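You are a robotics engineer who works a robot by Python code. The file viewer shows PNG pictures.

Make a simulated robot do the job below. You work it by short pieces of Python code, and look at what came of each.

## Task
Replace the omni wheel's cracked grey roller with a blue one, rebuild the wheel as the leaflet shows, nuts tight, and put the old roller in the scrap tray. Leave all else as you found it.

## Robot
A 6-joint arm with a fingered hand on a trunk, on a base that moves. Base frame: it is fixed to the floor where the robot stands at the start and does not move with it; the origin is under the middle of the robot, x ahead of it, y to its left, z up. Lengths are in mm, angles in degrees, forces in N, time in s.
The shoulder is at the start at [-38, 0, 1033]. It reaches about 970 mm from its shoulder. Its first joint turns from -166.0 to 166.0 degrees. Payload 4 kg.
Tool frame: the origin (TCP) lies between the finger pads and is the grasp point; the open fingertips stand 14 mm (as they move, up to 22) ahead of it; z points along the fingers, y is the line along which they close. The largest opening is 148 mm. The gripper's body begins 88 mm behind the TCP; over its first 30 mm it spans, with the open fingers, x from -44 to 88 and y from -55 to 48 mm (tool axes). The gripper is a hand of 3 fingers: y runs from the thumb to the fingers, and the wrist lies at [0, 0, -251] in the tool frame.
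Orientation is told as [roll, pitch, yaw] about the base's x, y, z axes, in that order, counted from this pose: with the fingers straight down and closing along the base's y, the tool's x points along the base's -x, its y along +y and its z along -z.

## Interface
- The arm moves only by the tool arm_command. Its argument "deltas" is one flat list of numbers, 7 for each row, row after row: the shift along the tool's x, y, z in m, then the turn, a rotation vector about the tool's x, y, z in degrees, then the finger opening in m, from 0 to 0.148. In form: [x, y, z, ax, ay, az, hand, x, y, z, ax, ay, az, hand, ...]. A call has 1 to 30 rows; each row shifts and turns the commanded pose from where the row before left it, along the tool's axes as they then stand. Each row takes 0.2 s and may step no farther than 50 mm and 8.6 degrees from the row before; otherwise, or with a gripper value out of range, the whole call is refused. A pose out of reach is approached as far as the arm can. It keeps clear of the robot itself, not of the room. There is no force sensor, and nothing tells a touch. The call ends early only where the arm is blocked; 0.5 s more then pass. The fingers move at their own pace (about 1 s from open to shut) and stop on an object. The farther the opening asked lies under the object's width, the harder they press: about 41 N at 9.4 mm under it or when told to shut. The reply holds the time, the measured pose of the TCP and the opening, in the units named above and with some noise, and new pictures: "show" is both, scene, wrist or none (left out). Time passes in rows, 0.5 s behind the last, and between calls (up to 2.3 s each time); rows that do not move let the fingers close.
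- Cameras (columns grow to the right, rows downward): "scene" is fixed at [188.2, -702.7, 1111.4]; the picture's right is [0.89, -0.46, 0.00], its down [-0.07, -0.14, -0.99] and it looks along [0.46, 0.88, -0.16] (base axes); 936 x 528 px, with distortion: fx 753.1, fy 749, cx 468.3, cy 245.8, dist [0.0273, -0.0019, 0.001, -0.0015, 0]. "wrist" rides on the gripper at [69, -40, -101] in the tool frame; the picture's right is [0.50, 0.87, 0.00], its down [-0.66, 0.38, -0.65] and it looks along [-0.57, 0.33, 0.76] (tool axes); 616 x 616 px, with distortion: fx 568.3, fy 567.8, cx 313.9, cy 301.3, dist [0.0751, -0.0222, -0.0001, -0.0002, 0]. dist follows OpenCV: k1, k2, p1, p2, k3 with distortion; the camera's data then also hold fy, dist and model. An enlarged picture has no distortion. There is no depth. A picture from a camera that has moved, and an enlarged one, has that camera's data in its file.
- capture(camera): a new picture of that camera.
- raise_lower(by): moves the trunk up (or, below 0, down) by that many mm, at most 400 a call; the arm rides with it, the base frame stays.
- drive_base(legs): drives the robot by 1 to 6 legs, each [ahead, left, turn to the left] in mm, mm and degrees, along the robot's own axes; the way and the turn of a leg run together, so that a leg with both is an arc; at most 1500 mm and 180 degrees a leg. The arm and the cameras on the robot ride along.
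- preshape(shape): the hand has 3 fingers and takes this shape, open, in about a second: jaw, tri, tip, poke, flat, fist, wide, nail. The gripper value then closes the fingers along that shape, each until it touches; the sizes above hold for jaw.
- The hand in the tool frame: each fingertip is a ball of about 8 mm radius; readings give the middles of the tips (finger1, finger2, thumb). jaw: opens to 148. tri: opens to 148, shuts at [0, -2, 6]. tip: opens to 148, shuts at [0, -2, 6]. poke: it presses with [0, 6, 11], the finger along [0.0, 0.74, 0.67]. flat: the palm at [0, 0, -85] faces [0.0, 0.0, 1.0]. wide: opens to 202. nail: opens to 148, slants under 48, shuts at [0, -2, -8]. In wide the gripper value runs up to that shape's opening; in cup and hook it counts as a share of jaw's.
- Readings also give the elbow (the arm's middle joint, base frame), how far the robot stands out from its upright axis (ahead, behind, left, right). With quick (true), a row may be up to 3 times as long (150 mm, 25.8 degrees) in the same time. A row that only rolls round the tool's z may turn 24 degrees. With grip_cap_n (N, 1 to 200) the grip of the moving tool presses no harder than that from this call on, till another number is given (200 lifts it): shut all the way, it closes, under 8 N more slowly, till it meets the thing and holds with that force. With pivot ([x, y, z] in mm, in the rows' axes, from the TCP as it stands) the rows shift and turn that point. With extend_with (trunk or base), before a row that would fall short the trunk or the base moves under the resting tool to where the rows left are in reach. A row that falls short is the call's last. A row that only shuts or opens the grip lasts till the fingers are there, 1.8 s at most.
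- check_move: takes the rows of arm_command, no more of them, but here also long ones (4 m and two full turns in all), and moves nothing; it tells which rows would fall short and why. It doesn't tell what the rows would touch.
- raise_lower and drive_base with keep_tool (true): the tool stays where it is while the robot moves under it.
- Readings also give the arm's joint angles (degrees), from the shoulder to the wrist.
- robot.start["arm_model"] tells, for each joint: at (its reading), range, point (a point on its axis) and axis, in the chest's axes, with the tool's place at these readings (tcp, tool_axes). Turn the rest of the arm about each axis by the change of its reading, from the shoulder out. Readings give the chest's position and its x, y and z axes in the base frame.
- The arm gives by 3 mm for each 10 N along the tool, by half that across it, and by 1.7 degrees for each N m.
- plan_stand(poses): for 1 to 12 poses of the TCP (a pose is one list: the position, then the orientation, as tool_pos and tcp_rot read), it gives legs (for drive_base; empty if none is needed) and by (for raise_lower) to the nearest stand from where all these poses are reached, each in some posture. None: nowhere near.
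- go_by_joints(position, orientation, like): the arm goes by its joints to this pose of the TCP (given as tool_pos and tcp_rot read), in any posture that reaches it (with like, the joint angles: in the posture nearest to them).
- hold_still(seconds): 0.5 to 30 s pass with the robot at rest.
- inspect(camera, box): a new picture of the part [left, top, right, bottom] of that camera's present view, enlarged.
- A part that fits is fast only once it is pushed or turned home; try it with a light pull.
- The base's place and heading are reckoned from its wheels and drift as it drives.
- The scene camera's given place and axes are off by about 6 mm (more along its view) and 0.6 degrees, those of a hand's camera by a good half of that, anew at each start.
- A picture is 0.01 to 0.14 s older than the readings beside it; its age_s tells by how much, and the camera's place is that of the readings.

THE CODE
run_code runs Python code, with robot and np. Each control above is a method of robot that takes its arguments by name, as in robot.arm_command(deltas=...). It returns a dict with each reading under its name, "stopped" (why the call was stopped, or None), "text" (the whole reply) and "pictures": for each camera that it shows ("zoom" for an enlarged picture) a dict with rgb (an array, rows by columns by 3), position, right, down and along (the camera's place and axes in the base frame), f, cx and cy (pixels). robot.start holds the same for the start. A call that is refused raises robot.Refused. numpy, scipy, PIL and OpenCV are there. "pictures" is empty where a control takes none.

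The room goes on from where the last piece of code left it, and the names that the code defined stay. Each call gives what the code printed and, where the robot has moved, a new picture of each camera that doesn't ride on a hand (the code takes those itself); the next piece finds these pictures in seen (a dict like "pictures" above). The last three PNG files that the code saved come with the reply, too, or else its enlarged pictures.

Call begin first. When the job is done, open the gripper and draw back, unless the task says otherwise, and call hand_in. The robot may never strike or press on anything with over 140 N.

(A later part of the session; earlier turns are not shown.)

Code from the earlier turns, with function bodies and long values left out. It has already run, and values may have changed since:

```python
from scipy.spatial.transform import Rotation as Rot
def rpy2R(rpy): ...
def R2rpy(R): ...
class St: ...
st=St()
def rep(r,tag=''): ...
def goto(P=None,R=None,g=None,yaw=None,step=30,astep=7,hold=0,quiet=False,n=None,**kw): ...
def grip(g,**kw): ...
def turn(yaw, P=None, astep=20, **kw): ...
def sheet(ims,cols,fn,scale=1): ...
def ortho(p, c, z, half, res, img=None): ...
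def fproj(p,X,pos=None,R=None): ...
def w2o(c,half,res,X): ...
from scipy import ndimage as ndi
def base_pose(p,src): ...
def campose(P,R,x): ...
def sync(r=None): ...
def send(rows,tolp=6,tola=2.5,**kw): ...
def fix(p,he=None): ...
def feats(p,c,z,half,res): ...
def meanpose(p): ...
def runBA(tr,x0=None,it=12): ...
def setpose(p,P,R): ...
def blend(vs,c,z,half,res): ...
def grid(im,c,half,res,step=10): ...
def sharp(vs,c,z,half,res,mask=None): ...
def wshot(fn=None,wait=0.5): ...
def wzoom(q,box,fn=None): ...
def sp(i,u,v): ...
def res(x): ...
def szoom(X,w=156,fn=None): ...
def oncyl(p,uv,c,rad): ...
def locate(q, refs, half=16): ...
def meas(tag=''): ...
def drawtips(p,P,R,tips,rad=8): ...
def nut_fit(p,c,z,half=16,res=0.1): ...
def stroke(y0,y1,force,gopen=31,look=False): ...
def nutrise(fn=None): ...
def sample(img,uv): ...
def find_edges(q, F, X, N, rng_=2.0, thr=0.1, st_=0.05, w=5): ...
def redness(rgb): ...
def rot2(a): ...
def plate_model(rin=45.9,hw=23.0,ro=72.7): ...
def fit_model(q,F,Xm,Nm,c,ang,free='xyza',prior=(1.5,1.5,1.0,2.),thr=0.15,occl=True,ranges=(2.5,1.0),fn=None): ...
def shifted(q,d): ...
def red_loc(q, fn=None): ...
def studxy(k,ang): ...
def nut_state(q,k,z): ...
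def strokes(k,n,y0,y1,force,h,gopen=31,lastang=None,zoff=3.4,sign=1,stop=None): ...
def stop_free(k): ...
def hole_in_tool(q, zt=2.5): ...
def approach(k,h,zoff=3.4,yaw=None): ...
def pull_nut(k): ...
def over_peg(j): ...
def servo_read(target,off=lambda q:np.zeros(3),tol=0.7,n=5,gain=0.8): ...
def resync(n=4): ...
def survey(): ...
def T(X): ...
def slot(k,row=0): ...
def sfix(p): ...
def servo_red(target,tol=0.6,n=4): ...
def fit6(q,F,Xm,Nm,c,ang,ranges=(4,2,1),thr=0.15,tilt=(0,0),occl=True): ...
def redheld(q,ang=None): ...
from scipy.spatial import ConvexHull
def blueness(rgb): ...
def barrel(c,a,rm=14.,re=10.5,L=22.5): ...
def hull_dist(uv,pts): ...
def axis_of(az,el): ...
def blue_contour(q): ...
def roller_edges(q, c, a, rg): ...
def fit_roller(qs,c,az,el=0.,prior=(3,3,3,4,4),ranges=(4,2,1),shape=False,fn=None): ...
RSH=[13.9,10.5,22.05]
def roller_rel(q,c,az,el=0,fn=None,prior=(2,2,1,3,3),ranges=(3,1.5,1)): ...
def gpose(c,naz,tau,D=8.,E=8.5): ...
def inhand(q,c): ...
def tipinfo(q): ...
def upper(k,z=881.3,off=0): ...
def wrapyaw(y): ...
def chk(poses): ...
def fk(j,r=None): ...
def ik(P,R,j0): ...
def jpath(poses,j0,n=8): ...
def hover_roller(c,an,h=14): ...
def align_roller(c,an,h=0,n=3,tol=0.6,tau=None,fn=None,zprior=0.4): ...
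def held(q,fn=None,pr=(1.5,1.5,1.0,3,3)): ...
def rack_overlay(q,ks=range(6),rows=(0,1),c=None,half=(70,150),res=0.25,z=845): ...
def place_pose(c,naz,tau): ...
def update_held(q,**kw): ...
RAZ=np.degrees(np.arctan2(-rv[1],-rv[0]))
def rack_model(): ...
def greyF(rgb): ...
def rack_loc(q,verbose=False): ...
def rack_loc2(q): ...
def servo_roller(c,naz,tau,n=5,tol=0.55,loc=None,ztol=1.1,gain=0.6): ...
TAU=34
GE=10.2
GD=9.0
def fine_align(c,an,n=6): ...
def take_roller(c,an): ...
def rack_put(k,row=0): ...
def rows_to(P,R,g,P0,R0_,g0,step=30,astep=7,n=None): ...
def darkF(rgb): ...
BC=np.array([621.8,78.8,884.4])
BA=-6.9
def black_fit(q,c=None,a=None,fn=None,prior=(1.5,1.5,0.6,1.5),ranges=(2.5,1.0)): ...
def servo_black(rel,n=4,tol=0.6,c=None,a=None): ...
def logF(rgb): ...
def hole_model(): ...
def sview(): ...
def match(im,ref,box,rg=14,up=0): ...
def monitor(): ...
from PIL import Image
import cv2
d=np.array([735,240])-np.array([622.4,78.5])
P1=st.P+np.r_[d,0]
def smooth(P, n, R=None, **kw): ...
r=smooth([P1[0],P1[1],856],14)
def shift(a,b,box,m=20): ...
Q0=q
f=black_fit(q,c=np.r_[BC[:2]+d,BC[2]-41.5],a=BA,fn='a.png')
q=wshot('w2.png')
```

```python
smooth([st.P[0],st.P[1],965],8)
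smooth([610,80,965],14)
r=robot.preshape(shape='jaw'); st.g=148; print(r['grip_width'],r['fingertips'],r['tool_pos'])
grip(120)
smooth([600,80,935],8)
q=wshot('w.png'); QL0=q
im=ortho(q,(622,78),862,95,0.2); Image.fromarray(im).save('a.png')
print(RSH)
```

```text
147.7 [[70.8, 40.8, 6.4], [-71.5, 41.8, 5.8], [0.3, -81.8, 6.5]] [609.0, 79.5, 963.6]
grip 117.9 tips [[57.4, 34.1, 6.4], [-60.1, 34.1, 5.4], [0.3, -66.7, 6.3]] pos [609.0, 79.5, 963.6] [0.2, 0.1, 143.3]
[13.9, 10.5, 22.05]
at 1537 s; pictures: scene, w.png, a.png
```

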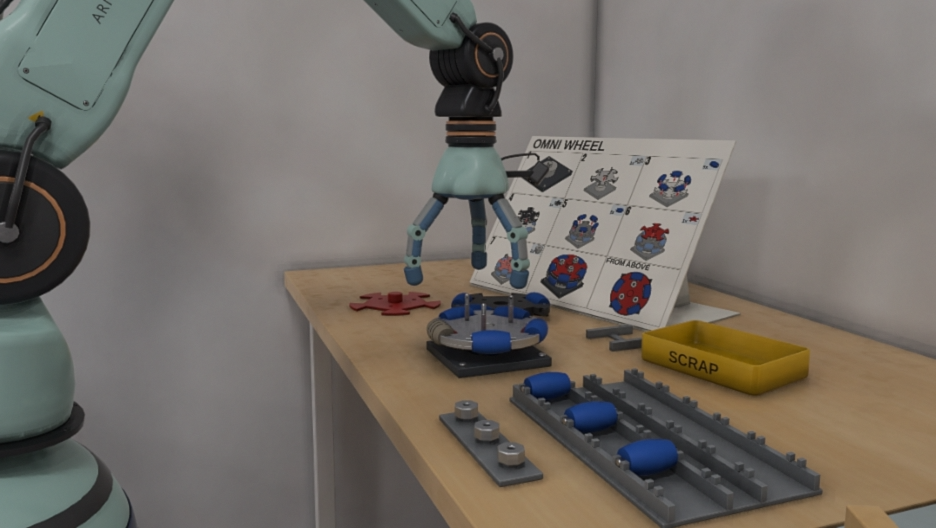

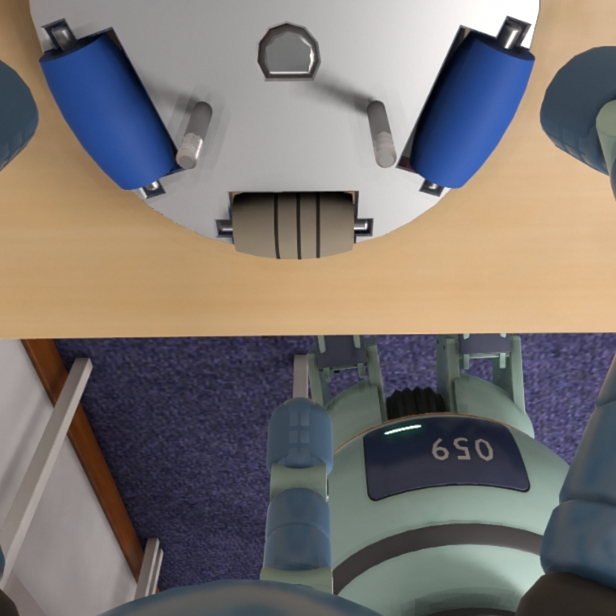

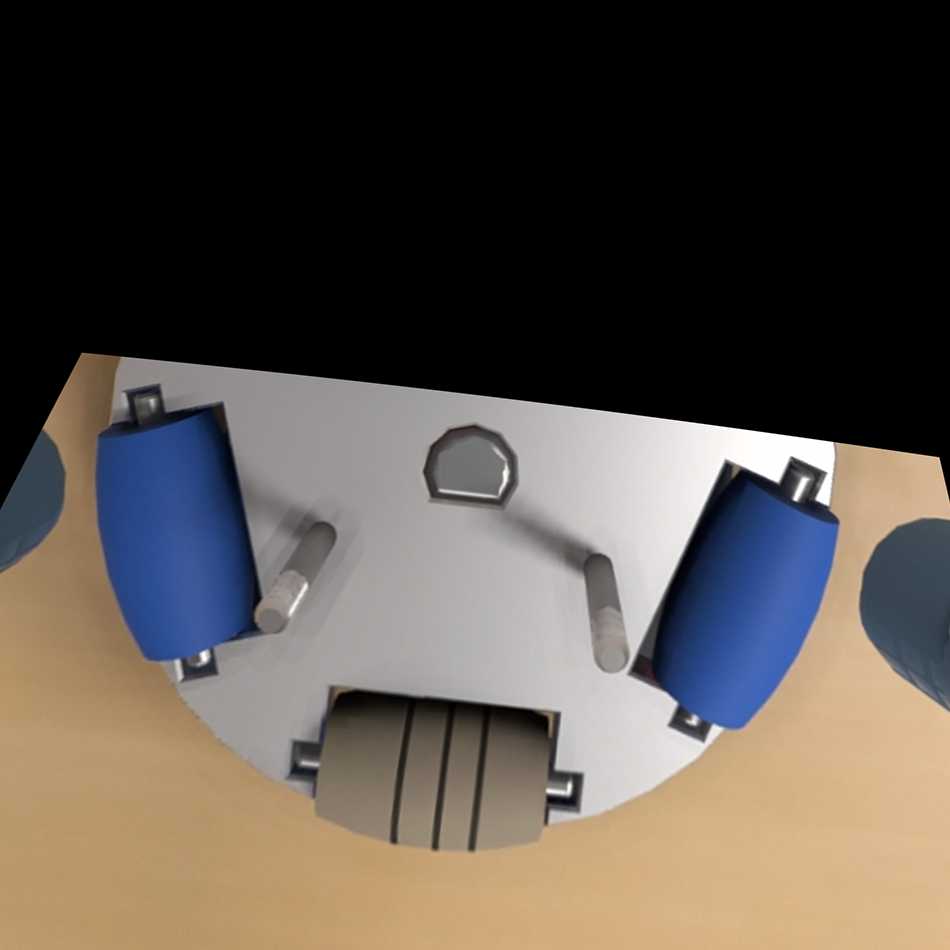

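```python
WC=np.array([622.4,78.5])
for an in [101,245]:
    c=np.r_[WC,858]+61*rot2(an)[:,0]
    f=fit_roller(QL0,c,an+90,prior=(2,2,0.5,2,0.5)); print(an,c,f)
def gpose2(c,naz,tau,D,E,single=2):
    # single: 2 finger2, 0 thumb, 1 finger1
    off={2:0,0:120,1:-120}[single]
    P,R=gpose(c,naz,tau,D,E); return P,R@Rot.from_rotvec([0,0,-off],degrees=True).as_matrix()
j0=np.array(st.last['joint angles']); print(j0)
print([ (j['range']) for j in robot.start['arm_model']['joints']] if 'joints' in robot.start['arm_model'] else robot.start['arm_model'])
c=np.r_[WC,858]+61*rot2(173)[:,0]
for single,yaw in [(2,-217),(0,-97),(1,23)]:
  for tau in [34,28]:
    P,R=gpose2(c,353,-tau,9,10.2,single)
    jj,_=ik(np.array([560,85,940.]),rpy2R([0,0,yaw]),np.array([-10,12,0,102,-2,55,-(yaw+78)]))
    print(single,tau,np.round(R@np.array({2:[-.866,.5,0],0:[0,-1,0],1:[.866,.5,0]}[single]),2),np.round(jj),[np.round(x) for x in jpath([(P+[0,0,60],R),(P+[0,0,14],R),(P,R)],jj)])
```

```text
101 [610.76 138.38 858.  ] (array([610.01, 139.36, 857.84]), np.float64(191.89068188968992), np.float64(0.18973328388484084), array([13.9 , 10.5 , 22.05]), 78, 0.06)
245 [596.62  23.22 858.  ] (array([596.44,  23.24, 858.  ]), np.float64(334.9673506297623), np.float64(-0.09546599986092219), array([13.9 , 10.5 , 22.05]), 66, 0.05)
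[-10.5  12.4   0.  104.1  -2.6  53.1 138.5]
{'at': [41.1, 3.25, 0.0, 107.69, 7.95, 61.25, -134.46], 'range': [[-164.0, 164.0], [-84.0, 118.0], [0.0, 0.0], [2.0, 147.0], [-164.0, 164.0], [-115.0, 115.0], [-172.0, 172.0]], 'point': [[30.0, 0.0, -167.5], [30.0, 0.0, 0.0], [34.8, -4.2, 112.1], [74.6, -38.9, 371.6], [162.6, -115.7, 367.6], [328.0, -260.0, 283.7], [341.0, -260.0, 214.9]], 'axis': [[0.0, 0.0, -1.0], [0.6574, 0.7535, 0.0], [0.0, 0.0, 0.0], [0.6574, 0.7535, 0.0], [0.7038, -0.614, -0.3573], [0.6883, 0.7138, 0.1291], [0.1844, 0.0, -0.9828]], 'slides': [False, False, False, False, False, False, False], 'tcp': [374.3, -260.1, 37.3], 'tool_axes': [[-0.9828, 0.0, -0.1844], [0.0, 1.0, 0.0], [0.1844, 0.0, -0.9828]]}
2 34 [-0.82  0.1  -0.56] [-12.   7.   0. 112.  -3.  51. 141.] [array([-21.,  -3.,   0., 138., -79.,  19., 220.]), array([ -20.,    4.,    0.,  140., -107.,   19.,  249.]), array([ -20.,    7.,    0.,  140., -114.,   20.,  256.])]
2 28 [-0.88  0.11 -0.47] [-12.   7.   0. 112.  -3.  51. 141.] [array([-19.,  -2.,   0., 133., -50.,  19., 190.]), array([-19.,   4.,   0., 135., -75.,  15., 216.]), array([-18.,   7.,   0., 136., -85.,  15., 225.])]
0 34 [-0.82  0.1  -0.56] [-12.   7.   0. 112.  -3.  51.  21.] [array([-21.,  -3.,   0., 138., -79.,  19., 100.]), array([ -20.,    4.,    0.,  140., -107.,   19.,  129.]), array([ -20.,    7.,    0.,  140., -114.,   19.,  136.])]
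0 28 [-0.88  0.11 -0.47] [-12.   7.   0. 112.  -3.  51.  21.] [array([-19.,  -2.,   0., 133., -50.,  19.,  70.]), array([-19.,   4.,   0., 135., -75.,  15.,  95.]), array([-18.,   7.,   0., 136., -85.,  15., 105.])]
1 34 [-0.82  0.1  -0.56] [-12.   7.   0. 112.  -3.  51. -99.] [array([-21.,  -3.,   0., 138., -79.,  19., -20.]), array([ -20.,    4.,    0.,  140., -107.,   19.,    9.]), array([ -20.,    7.,    0.,  140., -114.,   20.,   16.])]
1 28 [-0.88  0.11 -0.47] [-12.   7.   0. 112.  -3.  51. -99.] [array([-19.,  -2.,   0., 133., -50.,  19., -50.]), array([-19.,   4.,   0., 135., -75.,  15., -24.]), array([-18.,   7.,   0., 136., -85.,  15., -15.])]
at 1537 s; pictures: none, as the robot has not moved
```

```python
GAN=173.4; GC=np.r_[WC,858]+61*rot2(GAN)[:,0]
smooth([560,85,975],10); grip(50,grip_cap_n=6)
turn(60)
print(st.last['joint angles'],st.last["joints allow a turn about the tool's z of"])
P,R=gpose(GC,GAN+180,-TAU,GD,GE)
def lean_R(R,roll): return R@Rot.from_rotvec([0,0,roll],degrees=True).as_matrix()
roll=(GAN+180+150-360)-60
R1=lean_R(R,roll); print(roll,R2rpy(R1))
print([np.round(x) for x in jpath([(P+[0,0,100],R1),(P+[0,0,100],R),(P+[0,0,14],R),(P,R)],np.array(st.last['joint angles']))])
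print(chk([(P+[0,0,100],R1),(P+[0,0,100],R),(P+[0,0,14],R),(P,R)]))
```

```text
grip 49.3 tips [[26.6, 15.7, 5.4], [-27.5, 14.5, 4.8], [-0.1, -33.1, 6.4]] pos [558.3, 84.1, 974.9] [0.2, 0.1, 143.3]
[-12.4, 4.3, 0.0, 108.9, -2.7, 56.5, -136.4] [300.0, -30.0]
83.39999999999998 [-31.76 -12.83  63.66]
[array([-21.,  -8.,   0., 135., -59.,  21., -78.]), array([ -21.,   -8.,    0.,  135.,  -59.,   21., -162.]), array([ -20.,    4.,    0.,  140., -108.,   18., -111.]), array([ -20.,    7.,    0.,  140., -115.,   19., -103.])]
every row is in reach
fingertips at the last pose, as now bent (base frame): [[576.0, 55.0, 877.0], [539.0, 87.0, 850.0], [583.0, 111.0, 876.0]]
at 1545 s; pictures: scene
```

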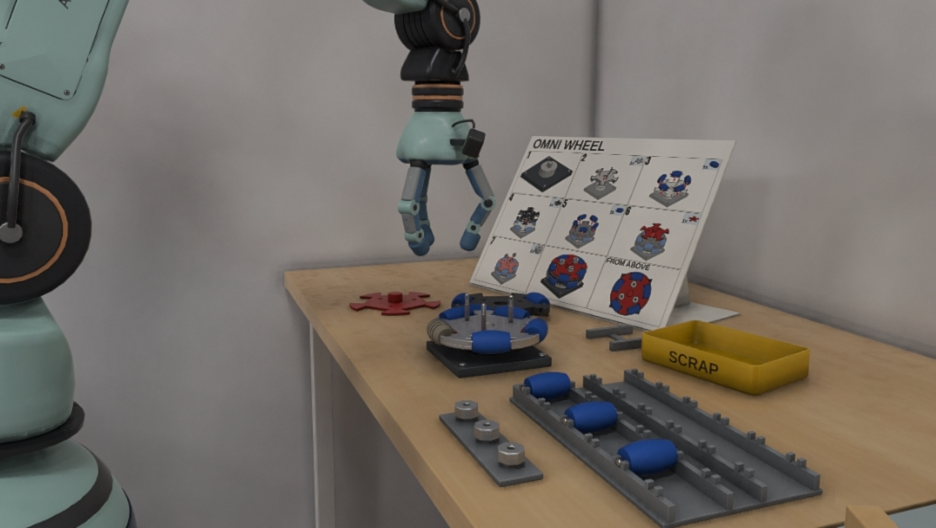

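```python
rep(smooth(P+[0,0,100],14,R=R1))
rep(smooth(P+[0,0,70],8))
rep(smooth(st.P,18,R=R))
rep(smooth(P+[0,0,30],10))
q=wshot('w.png'); print(q['P'],P)
im=ortho(q,(600,80),862,75,0.16); Image.fromarray(im).save('a.png')
```

```text
t=1547.6 pos [562.5, 83.6, 971.5] rot [-31.7, -12.7, 63.7] g 49.7 err [-1.05 -1.71  0.01] j [-21.2, -8.2, 0.0, 135.0, -57.9, 21.7, -79.6] 
 t=1549.3 pos [564.7, 85.7, 942.1] rot [-31.7, -12.6, 63.7] g 49.7 err [1.15 0.39 0.61] j [-20.8, -4.2, 0.0, 136.7, -71.6, 19.0, -65.2] 
 t=1553.3 pos [561.5, 85.6, 941.4] rot [-18.3, 29.0, 138.8] g 49.7 err [-2.05  0.29 -0.09] j [-20.8, -4.4, 0.0, 137.3, -72.7, 18.8, -147.6] 
 t=1555.7 pos [563.4, 84.8, 902.4] rot [-18.3, 28.9, 139.0] g 49.7 err [-0.15 -0.51  0.91] j [-20.1, 1.4, 0.0, 139.1, -96.6, 17.6, -123.0] 
[563.49  84.97 901.95] [563.55  85.31 871.49]
at 1556 s; pictures: scene, w.png, a.png
```

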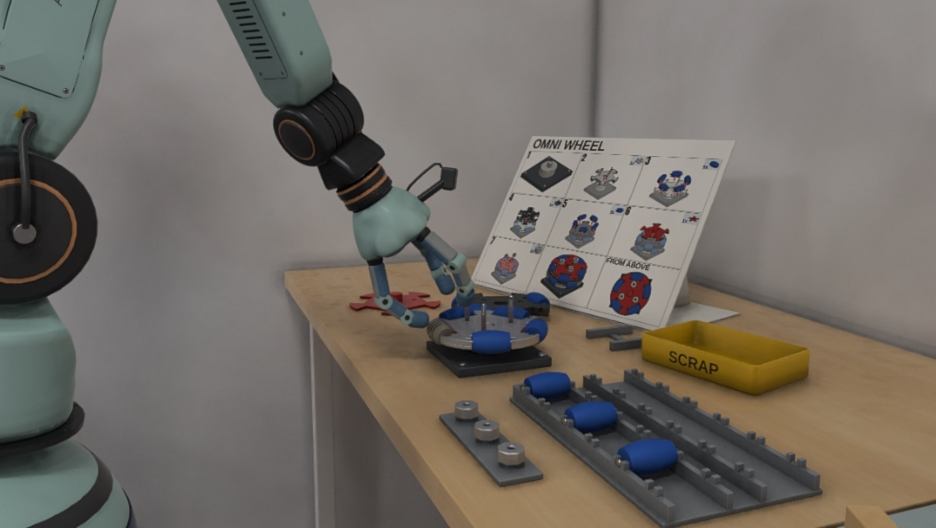

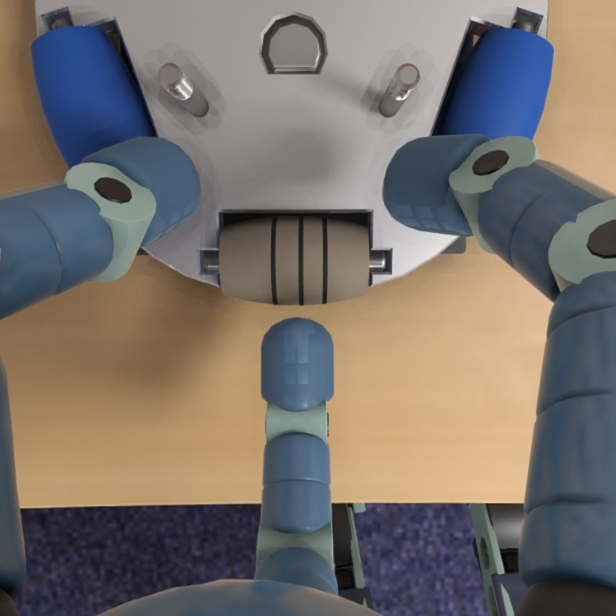

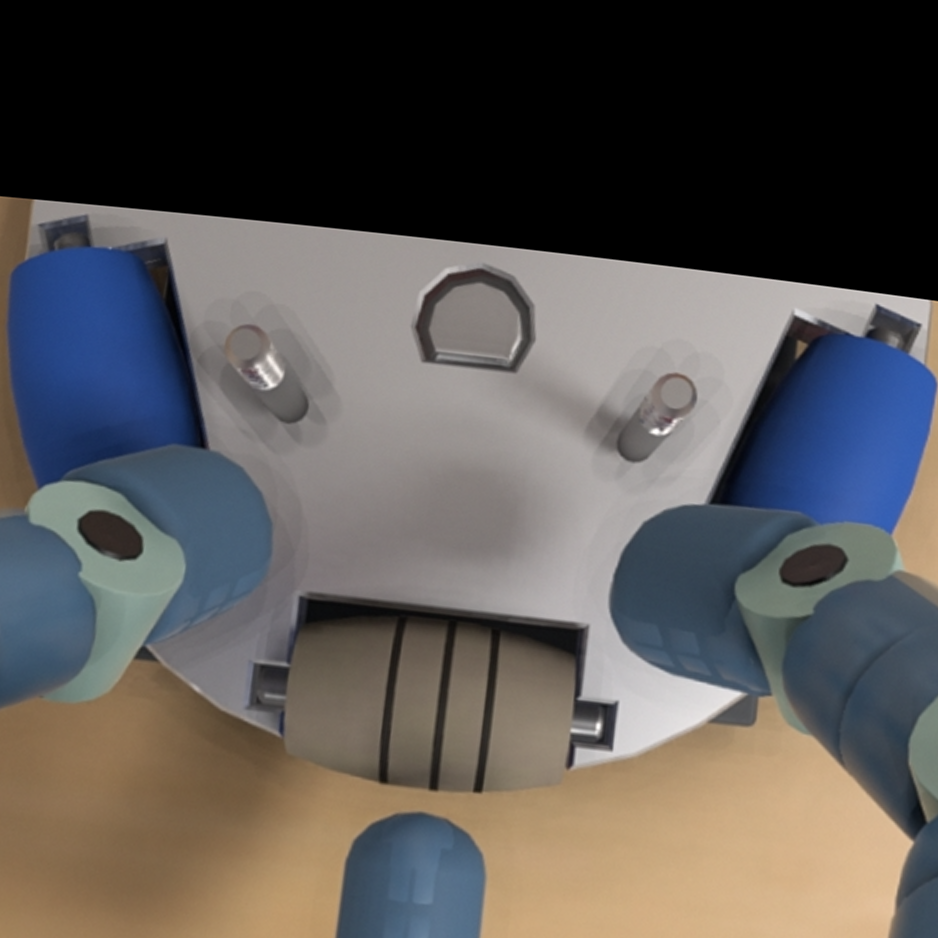

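```python
_blue_edges=globals().get('_blue_edges',roller_edges)
GREY=True
def greymask(rgb):
    f=cv2.GaussianBlur(rgb.astype(np.float32),(0,0),0.7); s=f.sum(2)+10; k=(f[...,0]-f[...,2])/s
    m=np.clip((k-0.025)/0.03,0,1)*np.clip((0.165-k)/0.04,0,1)*np.clip((s-70)/60,0,1)*np.clip(((f[...,0]-f[...,1])/s+0.0)/0.015,0,1)
    return m
def roller_edges(q,c,a,rg):
    if not GREY: return _blue_edges(q,c,a,rg)
    uv=fproj(q,barrel(c,a,*RSH)); h=ConvexHull(uv); poly=uv[h.vertices]; seg=np.roll(poly,-1,0)-poly; ln=np.linalg.norm(seg,axis=1); cum=np.r_[0,np.cumsum(ln)]
    s=np.linspace(0,cum[-1],140,endpoint=False); k=np.searchsorted(cum,s,'right')-1; P=poly[k]+seg[k]*((s-cum[k])/ln[k])[:,None]; N=np.c_[seg[k,1],-seg[k,0]]/ln[k][:,None]
    ppm=q['f']/np.linalg.norm(c-q['position']); d=np.arange(-rg-1.0,rg+1.0,0.05)*ppm
    U=P[:,None]+d[None,:,None]*N[:,None]; f=q['rgb'].astype(np.float32); ch=[sample(np.ascontiguousarray(f[...,i]),U) for i in range(3)]
    ok=~np.isnan(ch[0]).any(1); C=np.nan_to_num(np.stack(ch,2)); M=np.nan_to_num(sample(greymask(q['rgb']),U))
    g=np.linalg.norm(ndi.gaussian_filter1d(C,3,axis=1,order=1,mode='nearest'),axis=2)
    gm=np.zeros_like(g); gm[:,18:-18]=g[:,18:-18]*(M[:,2:-34]>0.6)*(M[:,34:-2]<0.4)
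    kk=np.clip(gm.argmax(1),18,len(d)-19); i=np.arange(len(P)); o=C[i,kk+16]
    fing=((o[:,2]-o[:,1])/(o[:,2]+12)>0.13)&(o[:,1]>o[:,0]*1.2)&(o[:,1]>22)
    ok&=(gm[i,kk]>0.6)&~fing&(kk>18)&(kk<len(d)-19)
    return U[i,kk][ok],ppm
f=fit_roller(q,GC,GAN+90,prior=(2,2,0.4,2,0.5),ranges=(3,1.5,1),fn='b.png'); print(f)
f0=fit_roller(QL0,GC,GAN+90,prior=(2,2,0.4,2,0.5),ranges=(3,1.5,1)); print(f0)
f2=fit_roller([q,QL0],GC,GAN+90,prior=(2,2,2,2,0.5),ranges=(3,1.5,1)); print(f2)
Image.fromarray((greymask(q['rgb'])*255).astype(np.uint8)).save('c.png')
Q30=q
```

```text
(array([562.18,  86.08, 858.78]), np.float64(263.34221494261567), np.float64(-0.11274815271646244), array([13.9 , 10.5 , 22.05]), 130, 0.05)
(array([562.4 ,  85.93, 859.4 ]), np.float64(263.7239473943461), np.float64(0.41908287724567184), array([13.9 , 10.5 , 22.05]), 90, 0.08)
(array([562.2 ,  86.04, 859.11]), np.float64(263.3608230565173), np.float64(0.05916939679593218), array([13.9 , 10.5 , 22.05]), 221, 0.09)
at 1556 s; pictures: b.png, c.png
```

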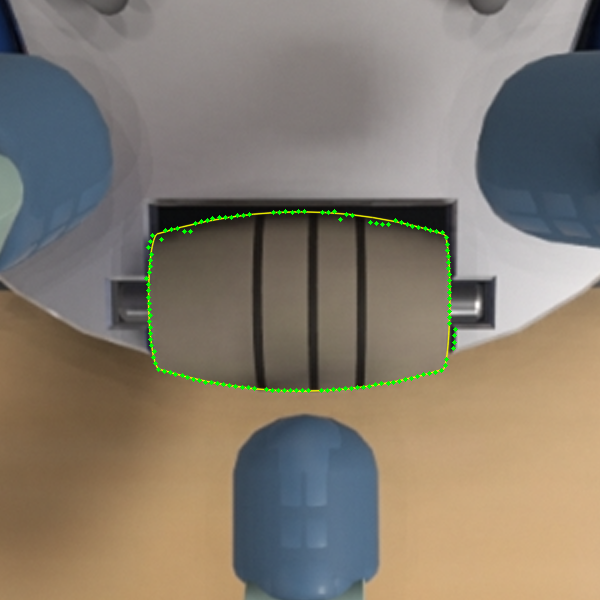

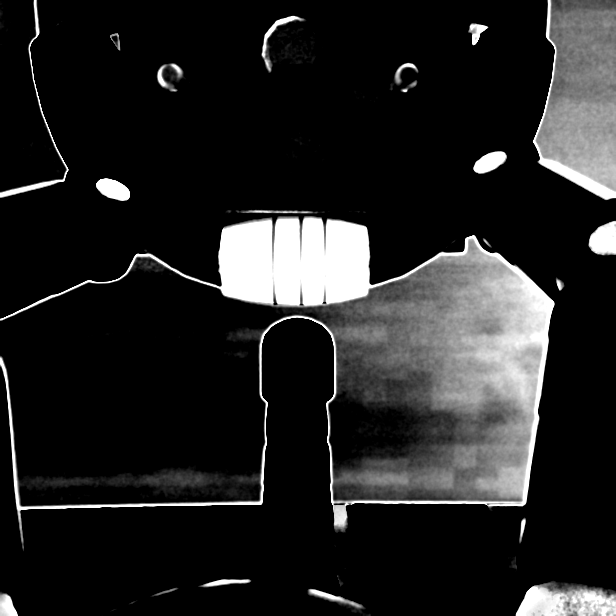

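```python
def crop(q,box,s=6): l,t,r_,b=box; return cv2.resize(q['rgb'][t:b,l:r_],None,fx=s,fy=s,interpolation=cv2.INTER_CUBIC)
sheet([crop(QL0,(195,175,395,275),5),crop(Q30,(195,200,395,300),5)],1,'a.png')
ims=[]
for z in [861,862,863]:
    a=ortho(QL0,(590,82),z,(45,45),0.2); b=ortho(Q30,(590,82),z,(45,45),0.2); ims.append(((a.astype(float)+b)/2).astype(np.uint8))
sheet(ims,3,'b.png')
GREY=False
for an in [101.4,245.4]:
    c=np.r_[WC,858]+61*rot2(an)[:,0]
    print(fit_roller([Q30],c,an+90,prior=(2,2,2,2,0.5))[:3],fit_roller([Q30,QL0],c,an+90,prior=(2,2,2,2,0.5))[:3])
GREY=True
```

```text
(array([610.53, 138.72, 859.17]), np.float64(192.02870439416313), np.float64(-0.06408644417748872)) (array([610.62, 138.86, 858.91]), np.float64(191.81068816187548), np.float64(0.13431007584624008))
(array([597.7 ,  22.68, 856.86]), np.float64(335.06475108638926), np.float64(0.09873235089275909)) (array([597.09,  23.54, 859.01]), np.float64(334.91284324060877), np.float64(-0.5500924513289007))
at 1556 s; pictures: a.png, b.png
```

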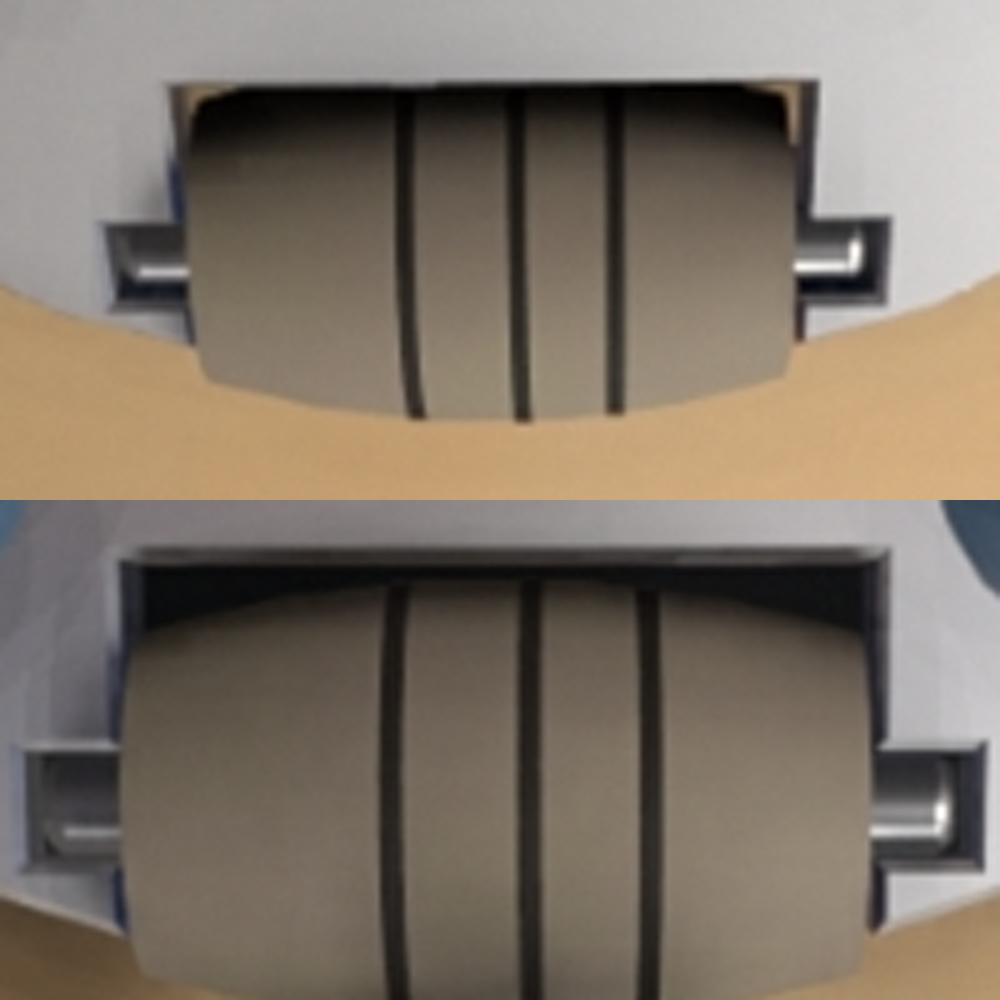

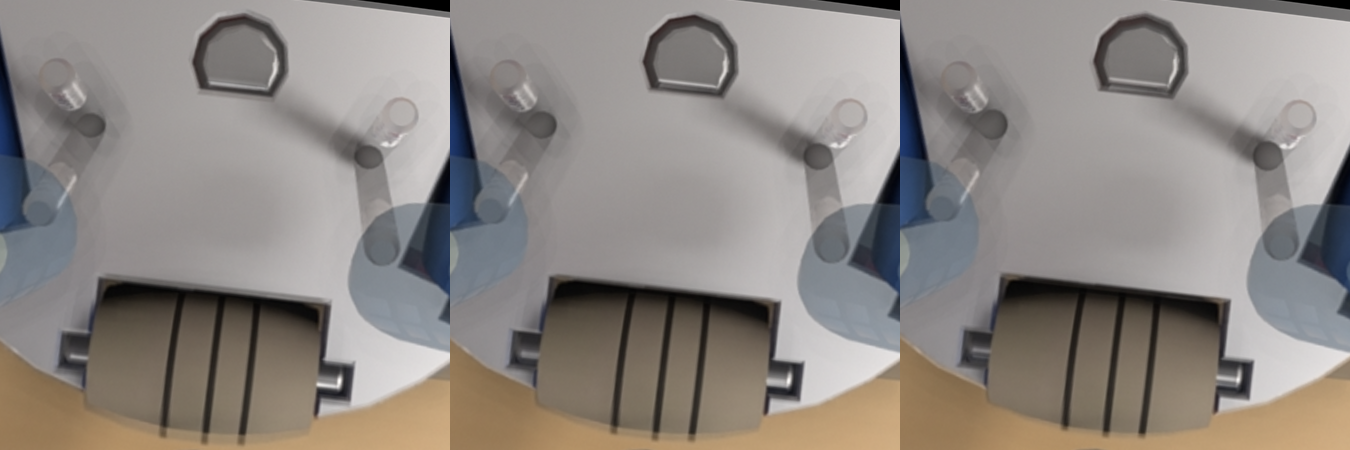

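```python
GC=np.array([562.2,86.05,858.9]); GAN=173.4
P,R=gpose(GC,GAN+180,-TAU,GD,GE)
goto(st.P+[0,0,-16],step=4,quiet=True)
q,f=align_roller(GC,GAN,h=14,n=3)
goto(st.P+[0,0,-9],step=3,quiet=True)
q,f=align_roller(GC,GAN,h=5,n=3,fn='b.png')
pz=szoom(GC+[15,0,15],w=156,fn='a.png'); Image.fromarray(q['rgb']).save('w.png')
```

```text
align [561.55  86.16 859.51] az 263.3 (131, 0.09) inhand [16.41 -0.93 22.04] e [0.48 0.8  0.04] ea [ 0.13 -0.2  -0.34]
  align [561.76  86.35 859.03] az 263.2 (132, 0.05) inhand [15.11 -0.56 21.79] e [1.38 0.33 0.97] ea [ 0.14 -0.21 -0.37]
  align [561.7   85.95 858.31] az 263.4 (125, 0.06) inhand [16.81  0.06 21.89] e [-0.06 -0.13 -0.05] ea [ 0.11 -0.24 -0.16]
  align [562.24  86.47 858.83] az 263.3 (125, 0.09) inhand [12.7   0.59 13.62] e [-1.29 -0.5   0.11] ea [ 0.09 -0.23 -0.31]
  align [562.47  85.93 858.96] az 263.2 (130, 0.06) inhand [12.42 -0.39 14.05] e [-0.7  0.4 -0.1] ea [ 0.14 -0.19 -0.39]
  align [562.33  86.13 860.19] az 263.2 (130, 0.08) inhand [11.37 -0.03 14.3 ] e [ 0.28 -0.06  0.28] ea [ 0.13 -0.15 -0.37]
at 1563 s; pictures: scene, b.png, a.png, w.png
```

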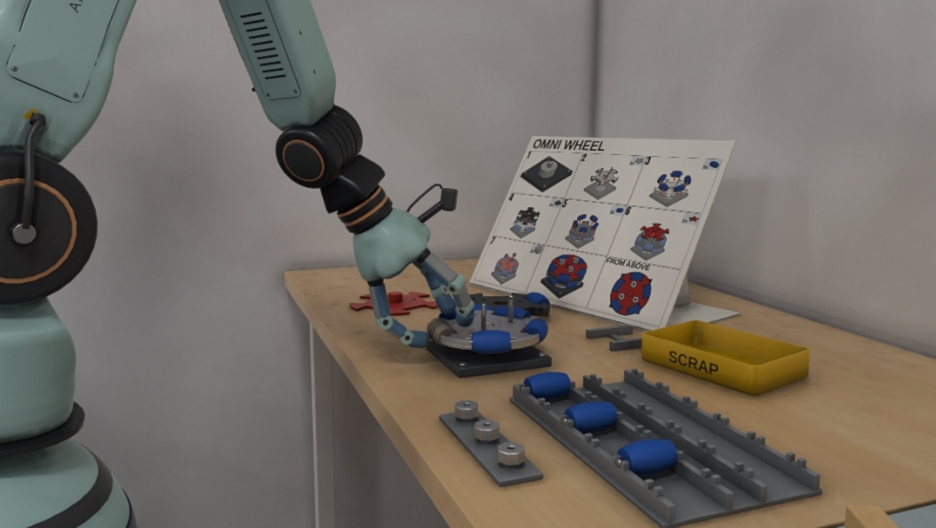

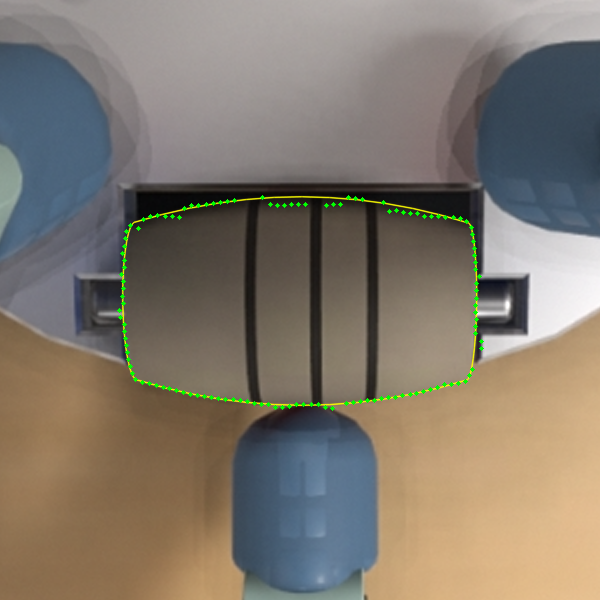

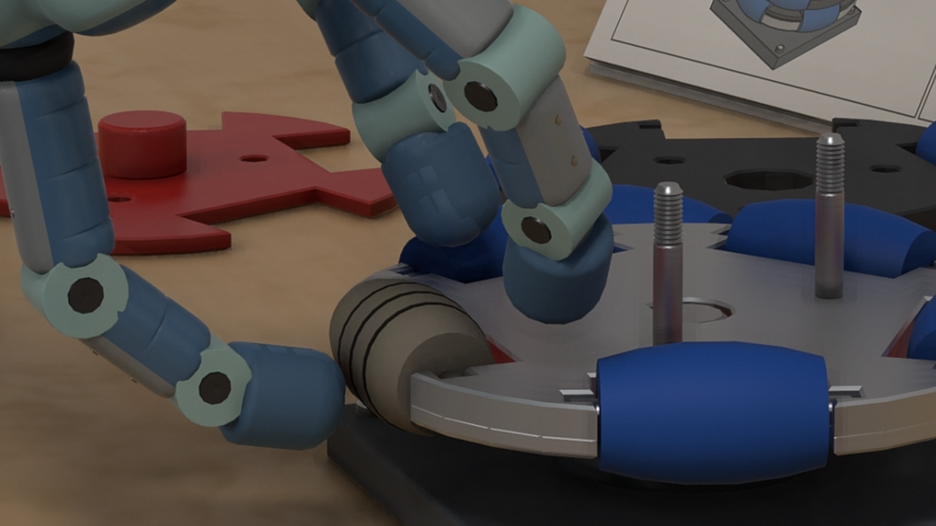

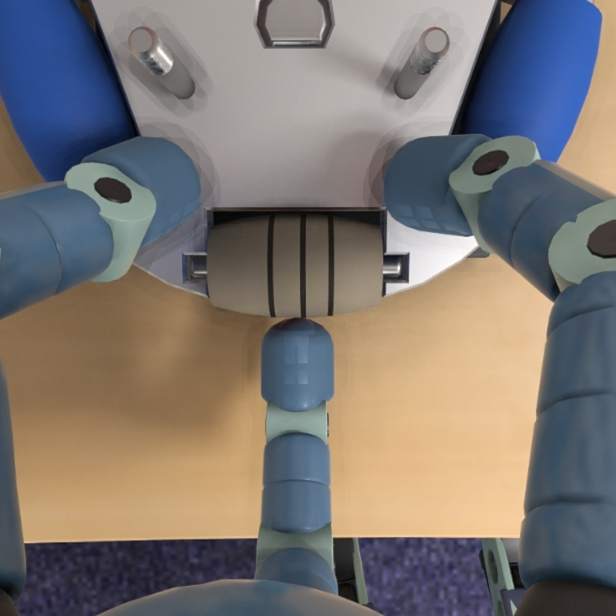

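```python
_grey_edges=globals().get('_grey_edges',roller_edges)
def roller_edges(q,c,a,rg):
    if not GREY: return _blue_edges(q,c,a,rg)
    e,ppm=_grey_edges(q,c,a,rg)
    if len(e) and GREY==2:
        u0=fproj(q,np.array([c]))[0]; e=e[e[:,1]>u0[1]-8*ppm]
    return e,ppm
GREY=2
for qq in (Q30,q): print(fit_roller(qq,GC,GAN+90,prior=(2,2,2,2,0.5),ranges=(3,1.5,1)))
goto(st.P+[0,0,-4.5],step=1.5,quiet=True)
res=fine_align(GC,GAN); print(res is not None)
q=wshot('w.png'); print(q['P'],P)
pz=szoom(GC+[15,0,15],w=156,fn='a.png')
```

```text
(array([562.12,  86.06, 858.56]), np.float64(263.4218822398268), np.float64(0.04660299166532399), array([13.9 , 10.5 , 22.05]), 83, 0.05)
(array([562.28,  86.11, 860.04]), np.float64(263.33051123774186), np.float64(0.01231321692175989), array([13.9 , 10.5 , 22.05]), 83, 0.05)
  fine [561.95  85.95 859.2 ] az 263.2 inhand [ 8.55 -0.87 10.52] e [ 0.6   0.75 -0.01]
True
[563.1   85.04 872.75] [563.95  85.85 872.39]
at 1565 s; pictures: scene, w.png, a.png
```

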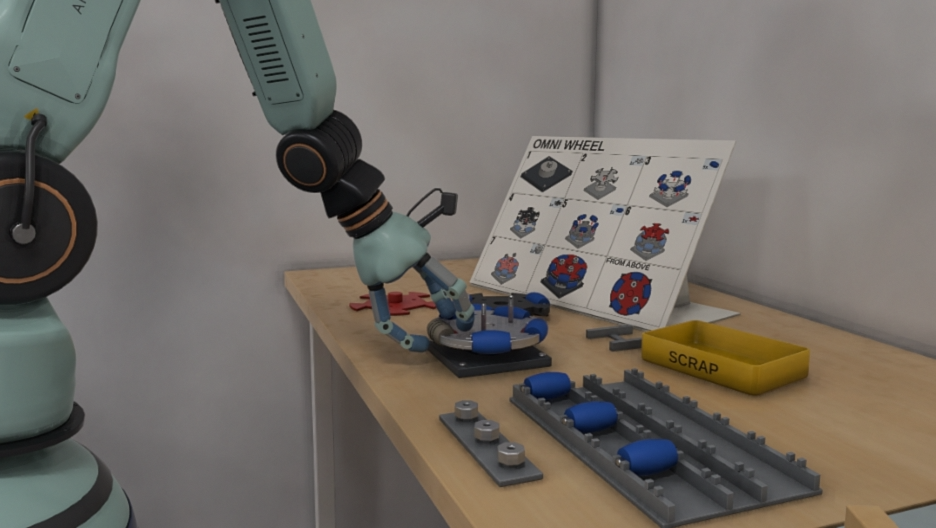

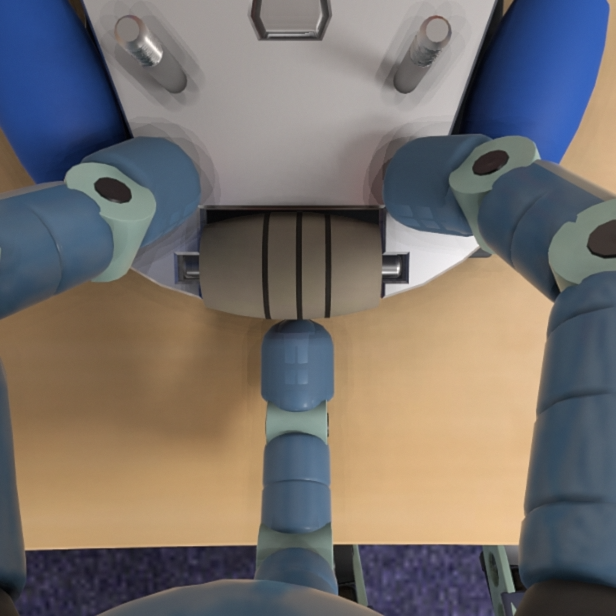

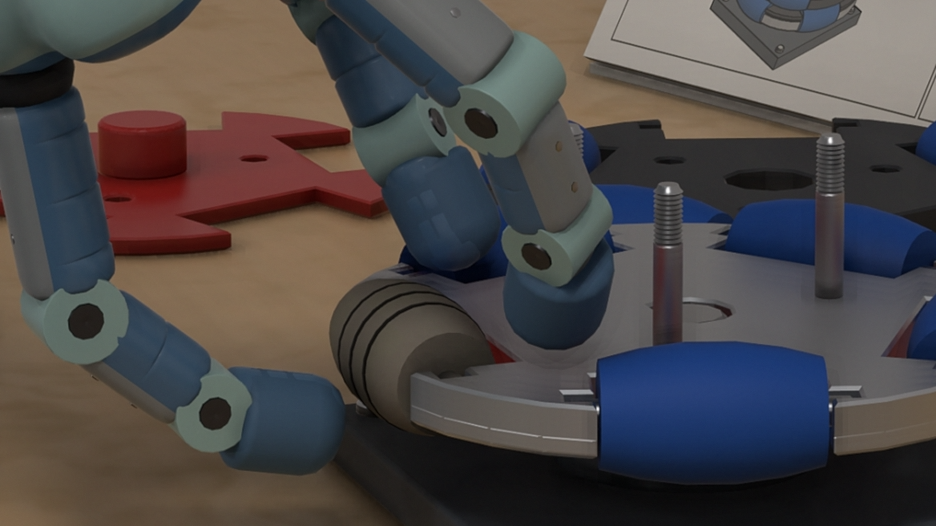

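```python
GREY=1
q,f=take_roller(GC,GAN)
Image.fromarray(q['rgb']).save('w.png'); pz=szoom(GC+[15,0,15],w=156,fn='a.png'); print(f)
```

```text
[563.0, 84.8, 873.1] 28.2 [[15.9, 9.2, 6.1], [-25.2, 14.7, 6.3], [-0.1, -21.1, 6.9]]
up (array([562.  ,  85.98, 863.04]), np.float64(263.85606172726216), np.float64(0.37045520638202434)) [ 9.04 -0.17 11.04] [563.33  85.7  877.25] [563.44  86.24 877.92] w 25.4 r [16.6 28.3 16.5] z [5.7 5.9 4.9]
(array([562.  ,  85.98, 863.04]), np.float64(263.85606172726216), np.float64(0.37045520638202434), array([13.9 , 10.5 , 22.05]), 70, 0.05)
at 1567 s; pictures: scene, w.png, a.png
```

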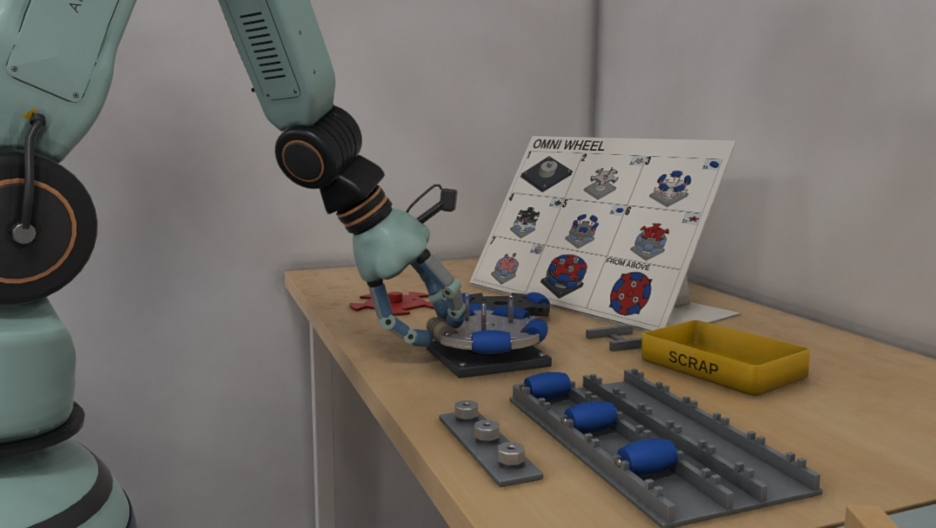

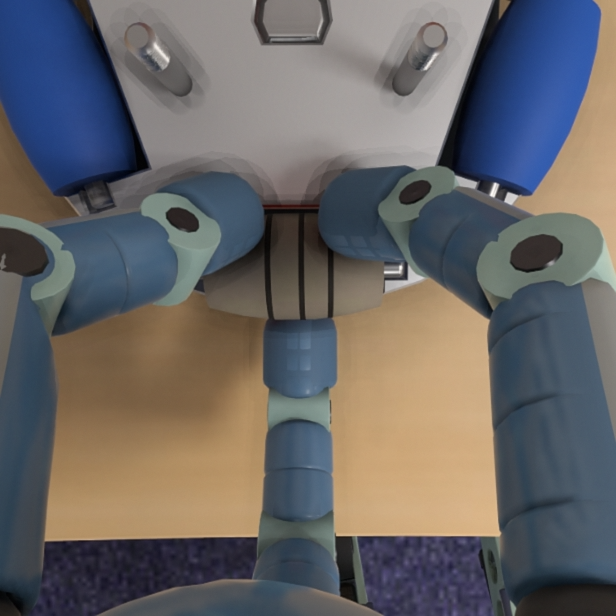

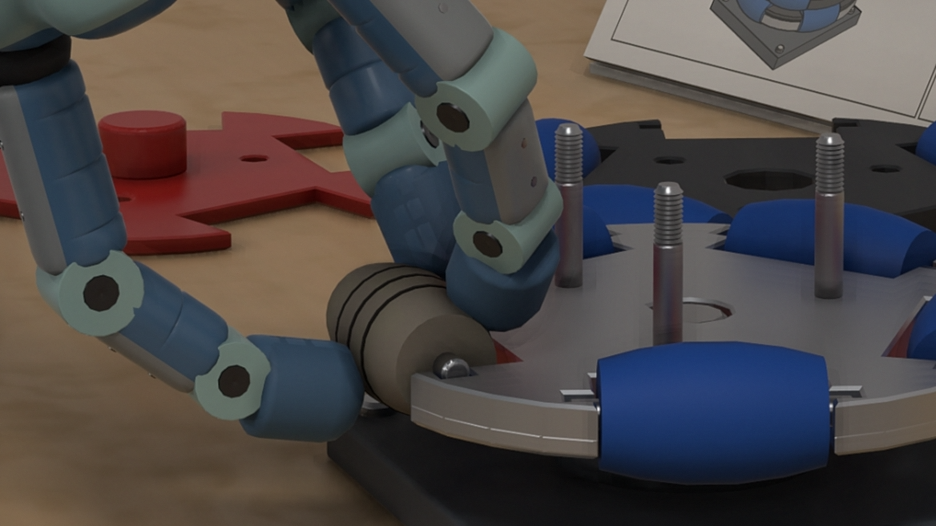

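```python
smooth(st.P+[0,0,20],8)
q=wshot('w.png'); print(update_held(q),inhand(q,q['P']+q['R']@st.hv),tipinfo(q))
QE=q
smooth([st.P[0],st.P[1],P[2]+70],10)
q=wshot('w2.png'); QE70=q; print(update_held(q),inhand(q,q['P']+q['R']@st.hv),tipinfo(q))
rep(smooth(st.P,18,R=R1))
rep(smooth([560,70,975],16,R=rpy2R([0,0,60]))); st.yaw=60
turn(-126.5,astep=12)
q=wshot(); print(update_held(q),inhand(q,q['P']+q['R']@st.hv),tipinfo(q))
tg=slot(2,1); print(tg, chk([place_pose(tg+[0,0,66],RAZ,14),place_pose(tg,RAZ,14)]))
```

```text
(array([560.68,  85.51, 883.16]), np.float64(-96.30644580838548), np.float64(0.10754671540540041), array([13.9 , 10.5 , 22.05]), 63, 0.04) [ 9.15 -0.02 11.24] w 25.0 r [16.6 28.3 16.5] z [5.7 5.9 4.9]
(array([561.41,  86.55, 926.55]), np.float64(-96.24632237041396), np.float64(0.3253868599122427), array([13.9 , 10.5 , 22.05]), 54, 0.05) [ 9.22  0.02 11.32] w 25.0 r [16.6 28.3 16.5] z [5.7 5.9 4.9]
 t=1576.3 pos [564.4, 87.0, 942.7] rot [-31.7, -12.7, 63.7] g 24.7 err [0.96 0.76 0.31] j [-20.9, -4.4, 0.0, 136.9, -72.0, 18.9, -64.8] 
 t=1579.8 pos [559.9, 68.4, 975.0] rot [0.0, 0.3, 60.2] g 24.6 err [-0.1 -1.6  0. ] j [-10.2, 3.9, 0.0, 109.3, -2.4, 56.5, -138.8] 
(array([558.7 ,  60.51, 964.07]), np.float64(-5.610280244060019), np.float64(-0.13814841810149844), array([13.9 , 10.5 , 22.05]), 43, 0.07) [ 9.23  0.24 11.51] w 25.6 r [16.6 27.4 16.3] z [5.7 6.7 5.4]
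[ 672.43 -185.1   845.  ] every row is in reach
fingertips at the last pose, as now bent (base frame): [[687.0, -172.0, 857.0], [670.0, -205.0, 848.0], [660.0, -169.0, 857.0]]
at 1584 s; pictures: scene, w.png, w2.png
```

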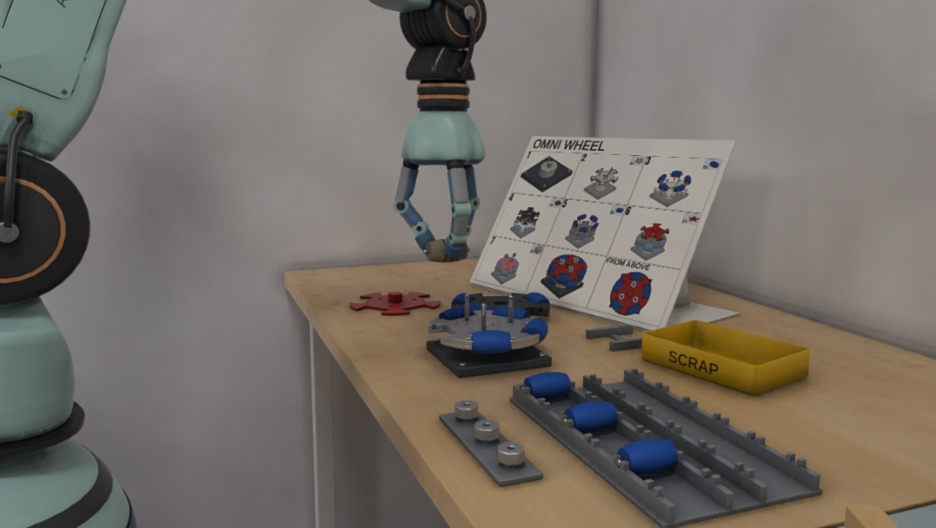

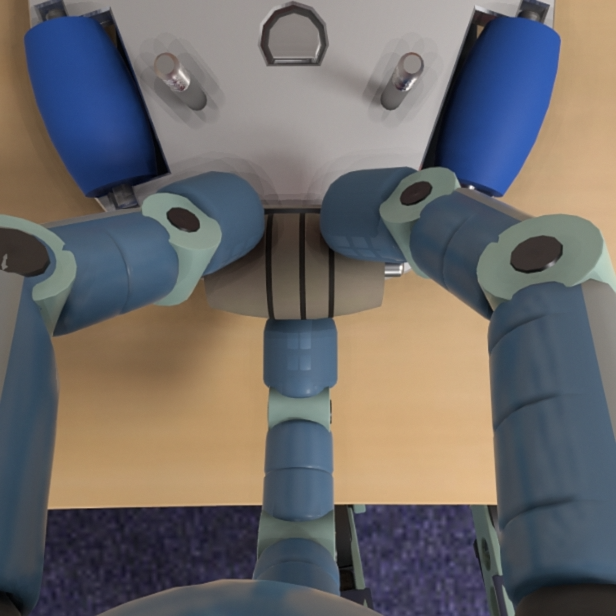

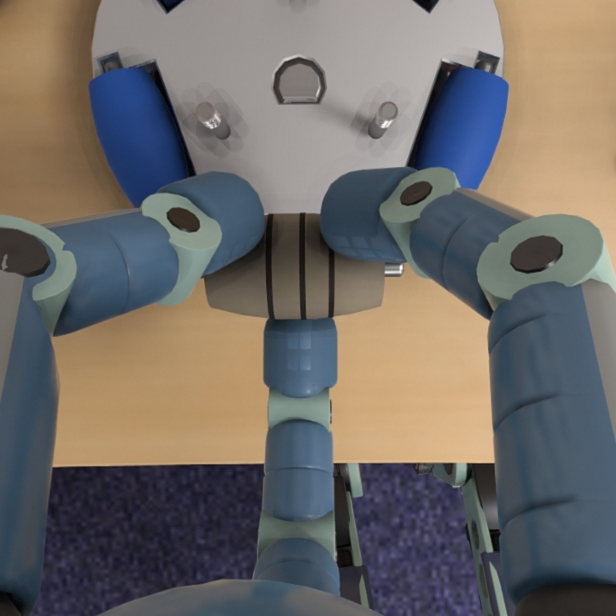

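```python
tg=slot(2,1)-[0,0,4]
P_,R_=place_pose(tg+[0,0,100],RAZ,14); smooth(P_,20,R=R_)
P_,R_=place_pose(tg+[0,0,24],RAZ,14); smooth(P_,12)
q=wshot('w.png'); print(held(q),q['P']+q['R']@st.hv,tg); ql=rack_loc(q); print(ql['P']-q['P'])
im=ortho(q,tg[:2],845,60,0.15)
def mark(im,c,half,res,pts,col=(0,255,0)):
    for X in pts:
        cv2.circle(im,(int((c[1]+half-X[1])/res),int((c[0]+half-X[0])/res)),2,col,-1)
ax=rot2(RAZ-90)[:,0]
mark(im,tg,60,0.15,[tg+ax*t for t in np.arange(-40,41,4)])
Image.fromarray(im).save('a.png'); pz=szoom(tg+[0,0,10],w=156,fn='b.png')
```

```text
(array([ 671.  , -184.89,  865.79]), np.float64(-5.951142646621402), np.float64(1.266919256410828), array([13.9 , 10.5 , 22.05]), 70, 0.05) [ 670.8  -185.18  865.66] [ 672.43 -185.1   841.  ]
[-1.52 -0.6  -0.76]
at 1592 s; pictures: scene, w.png, a.png, b.png
```

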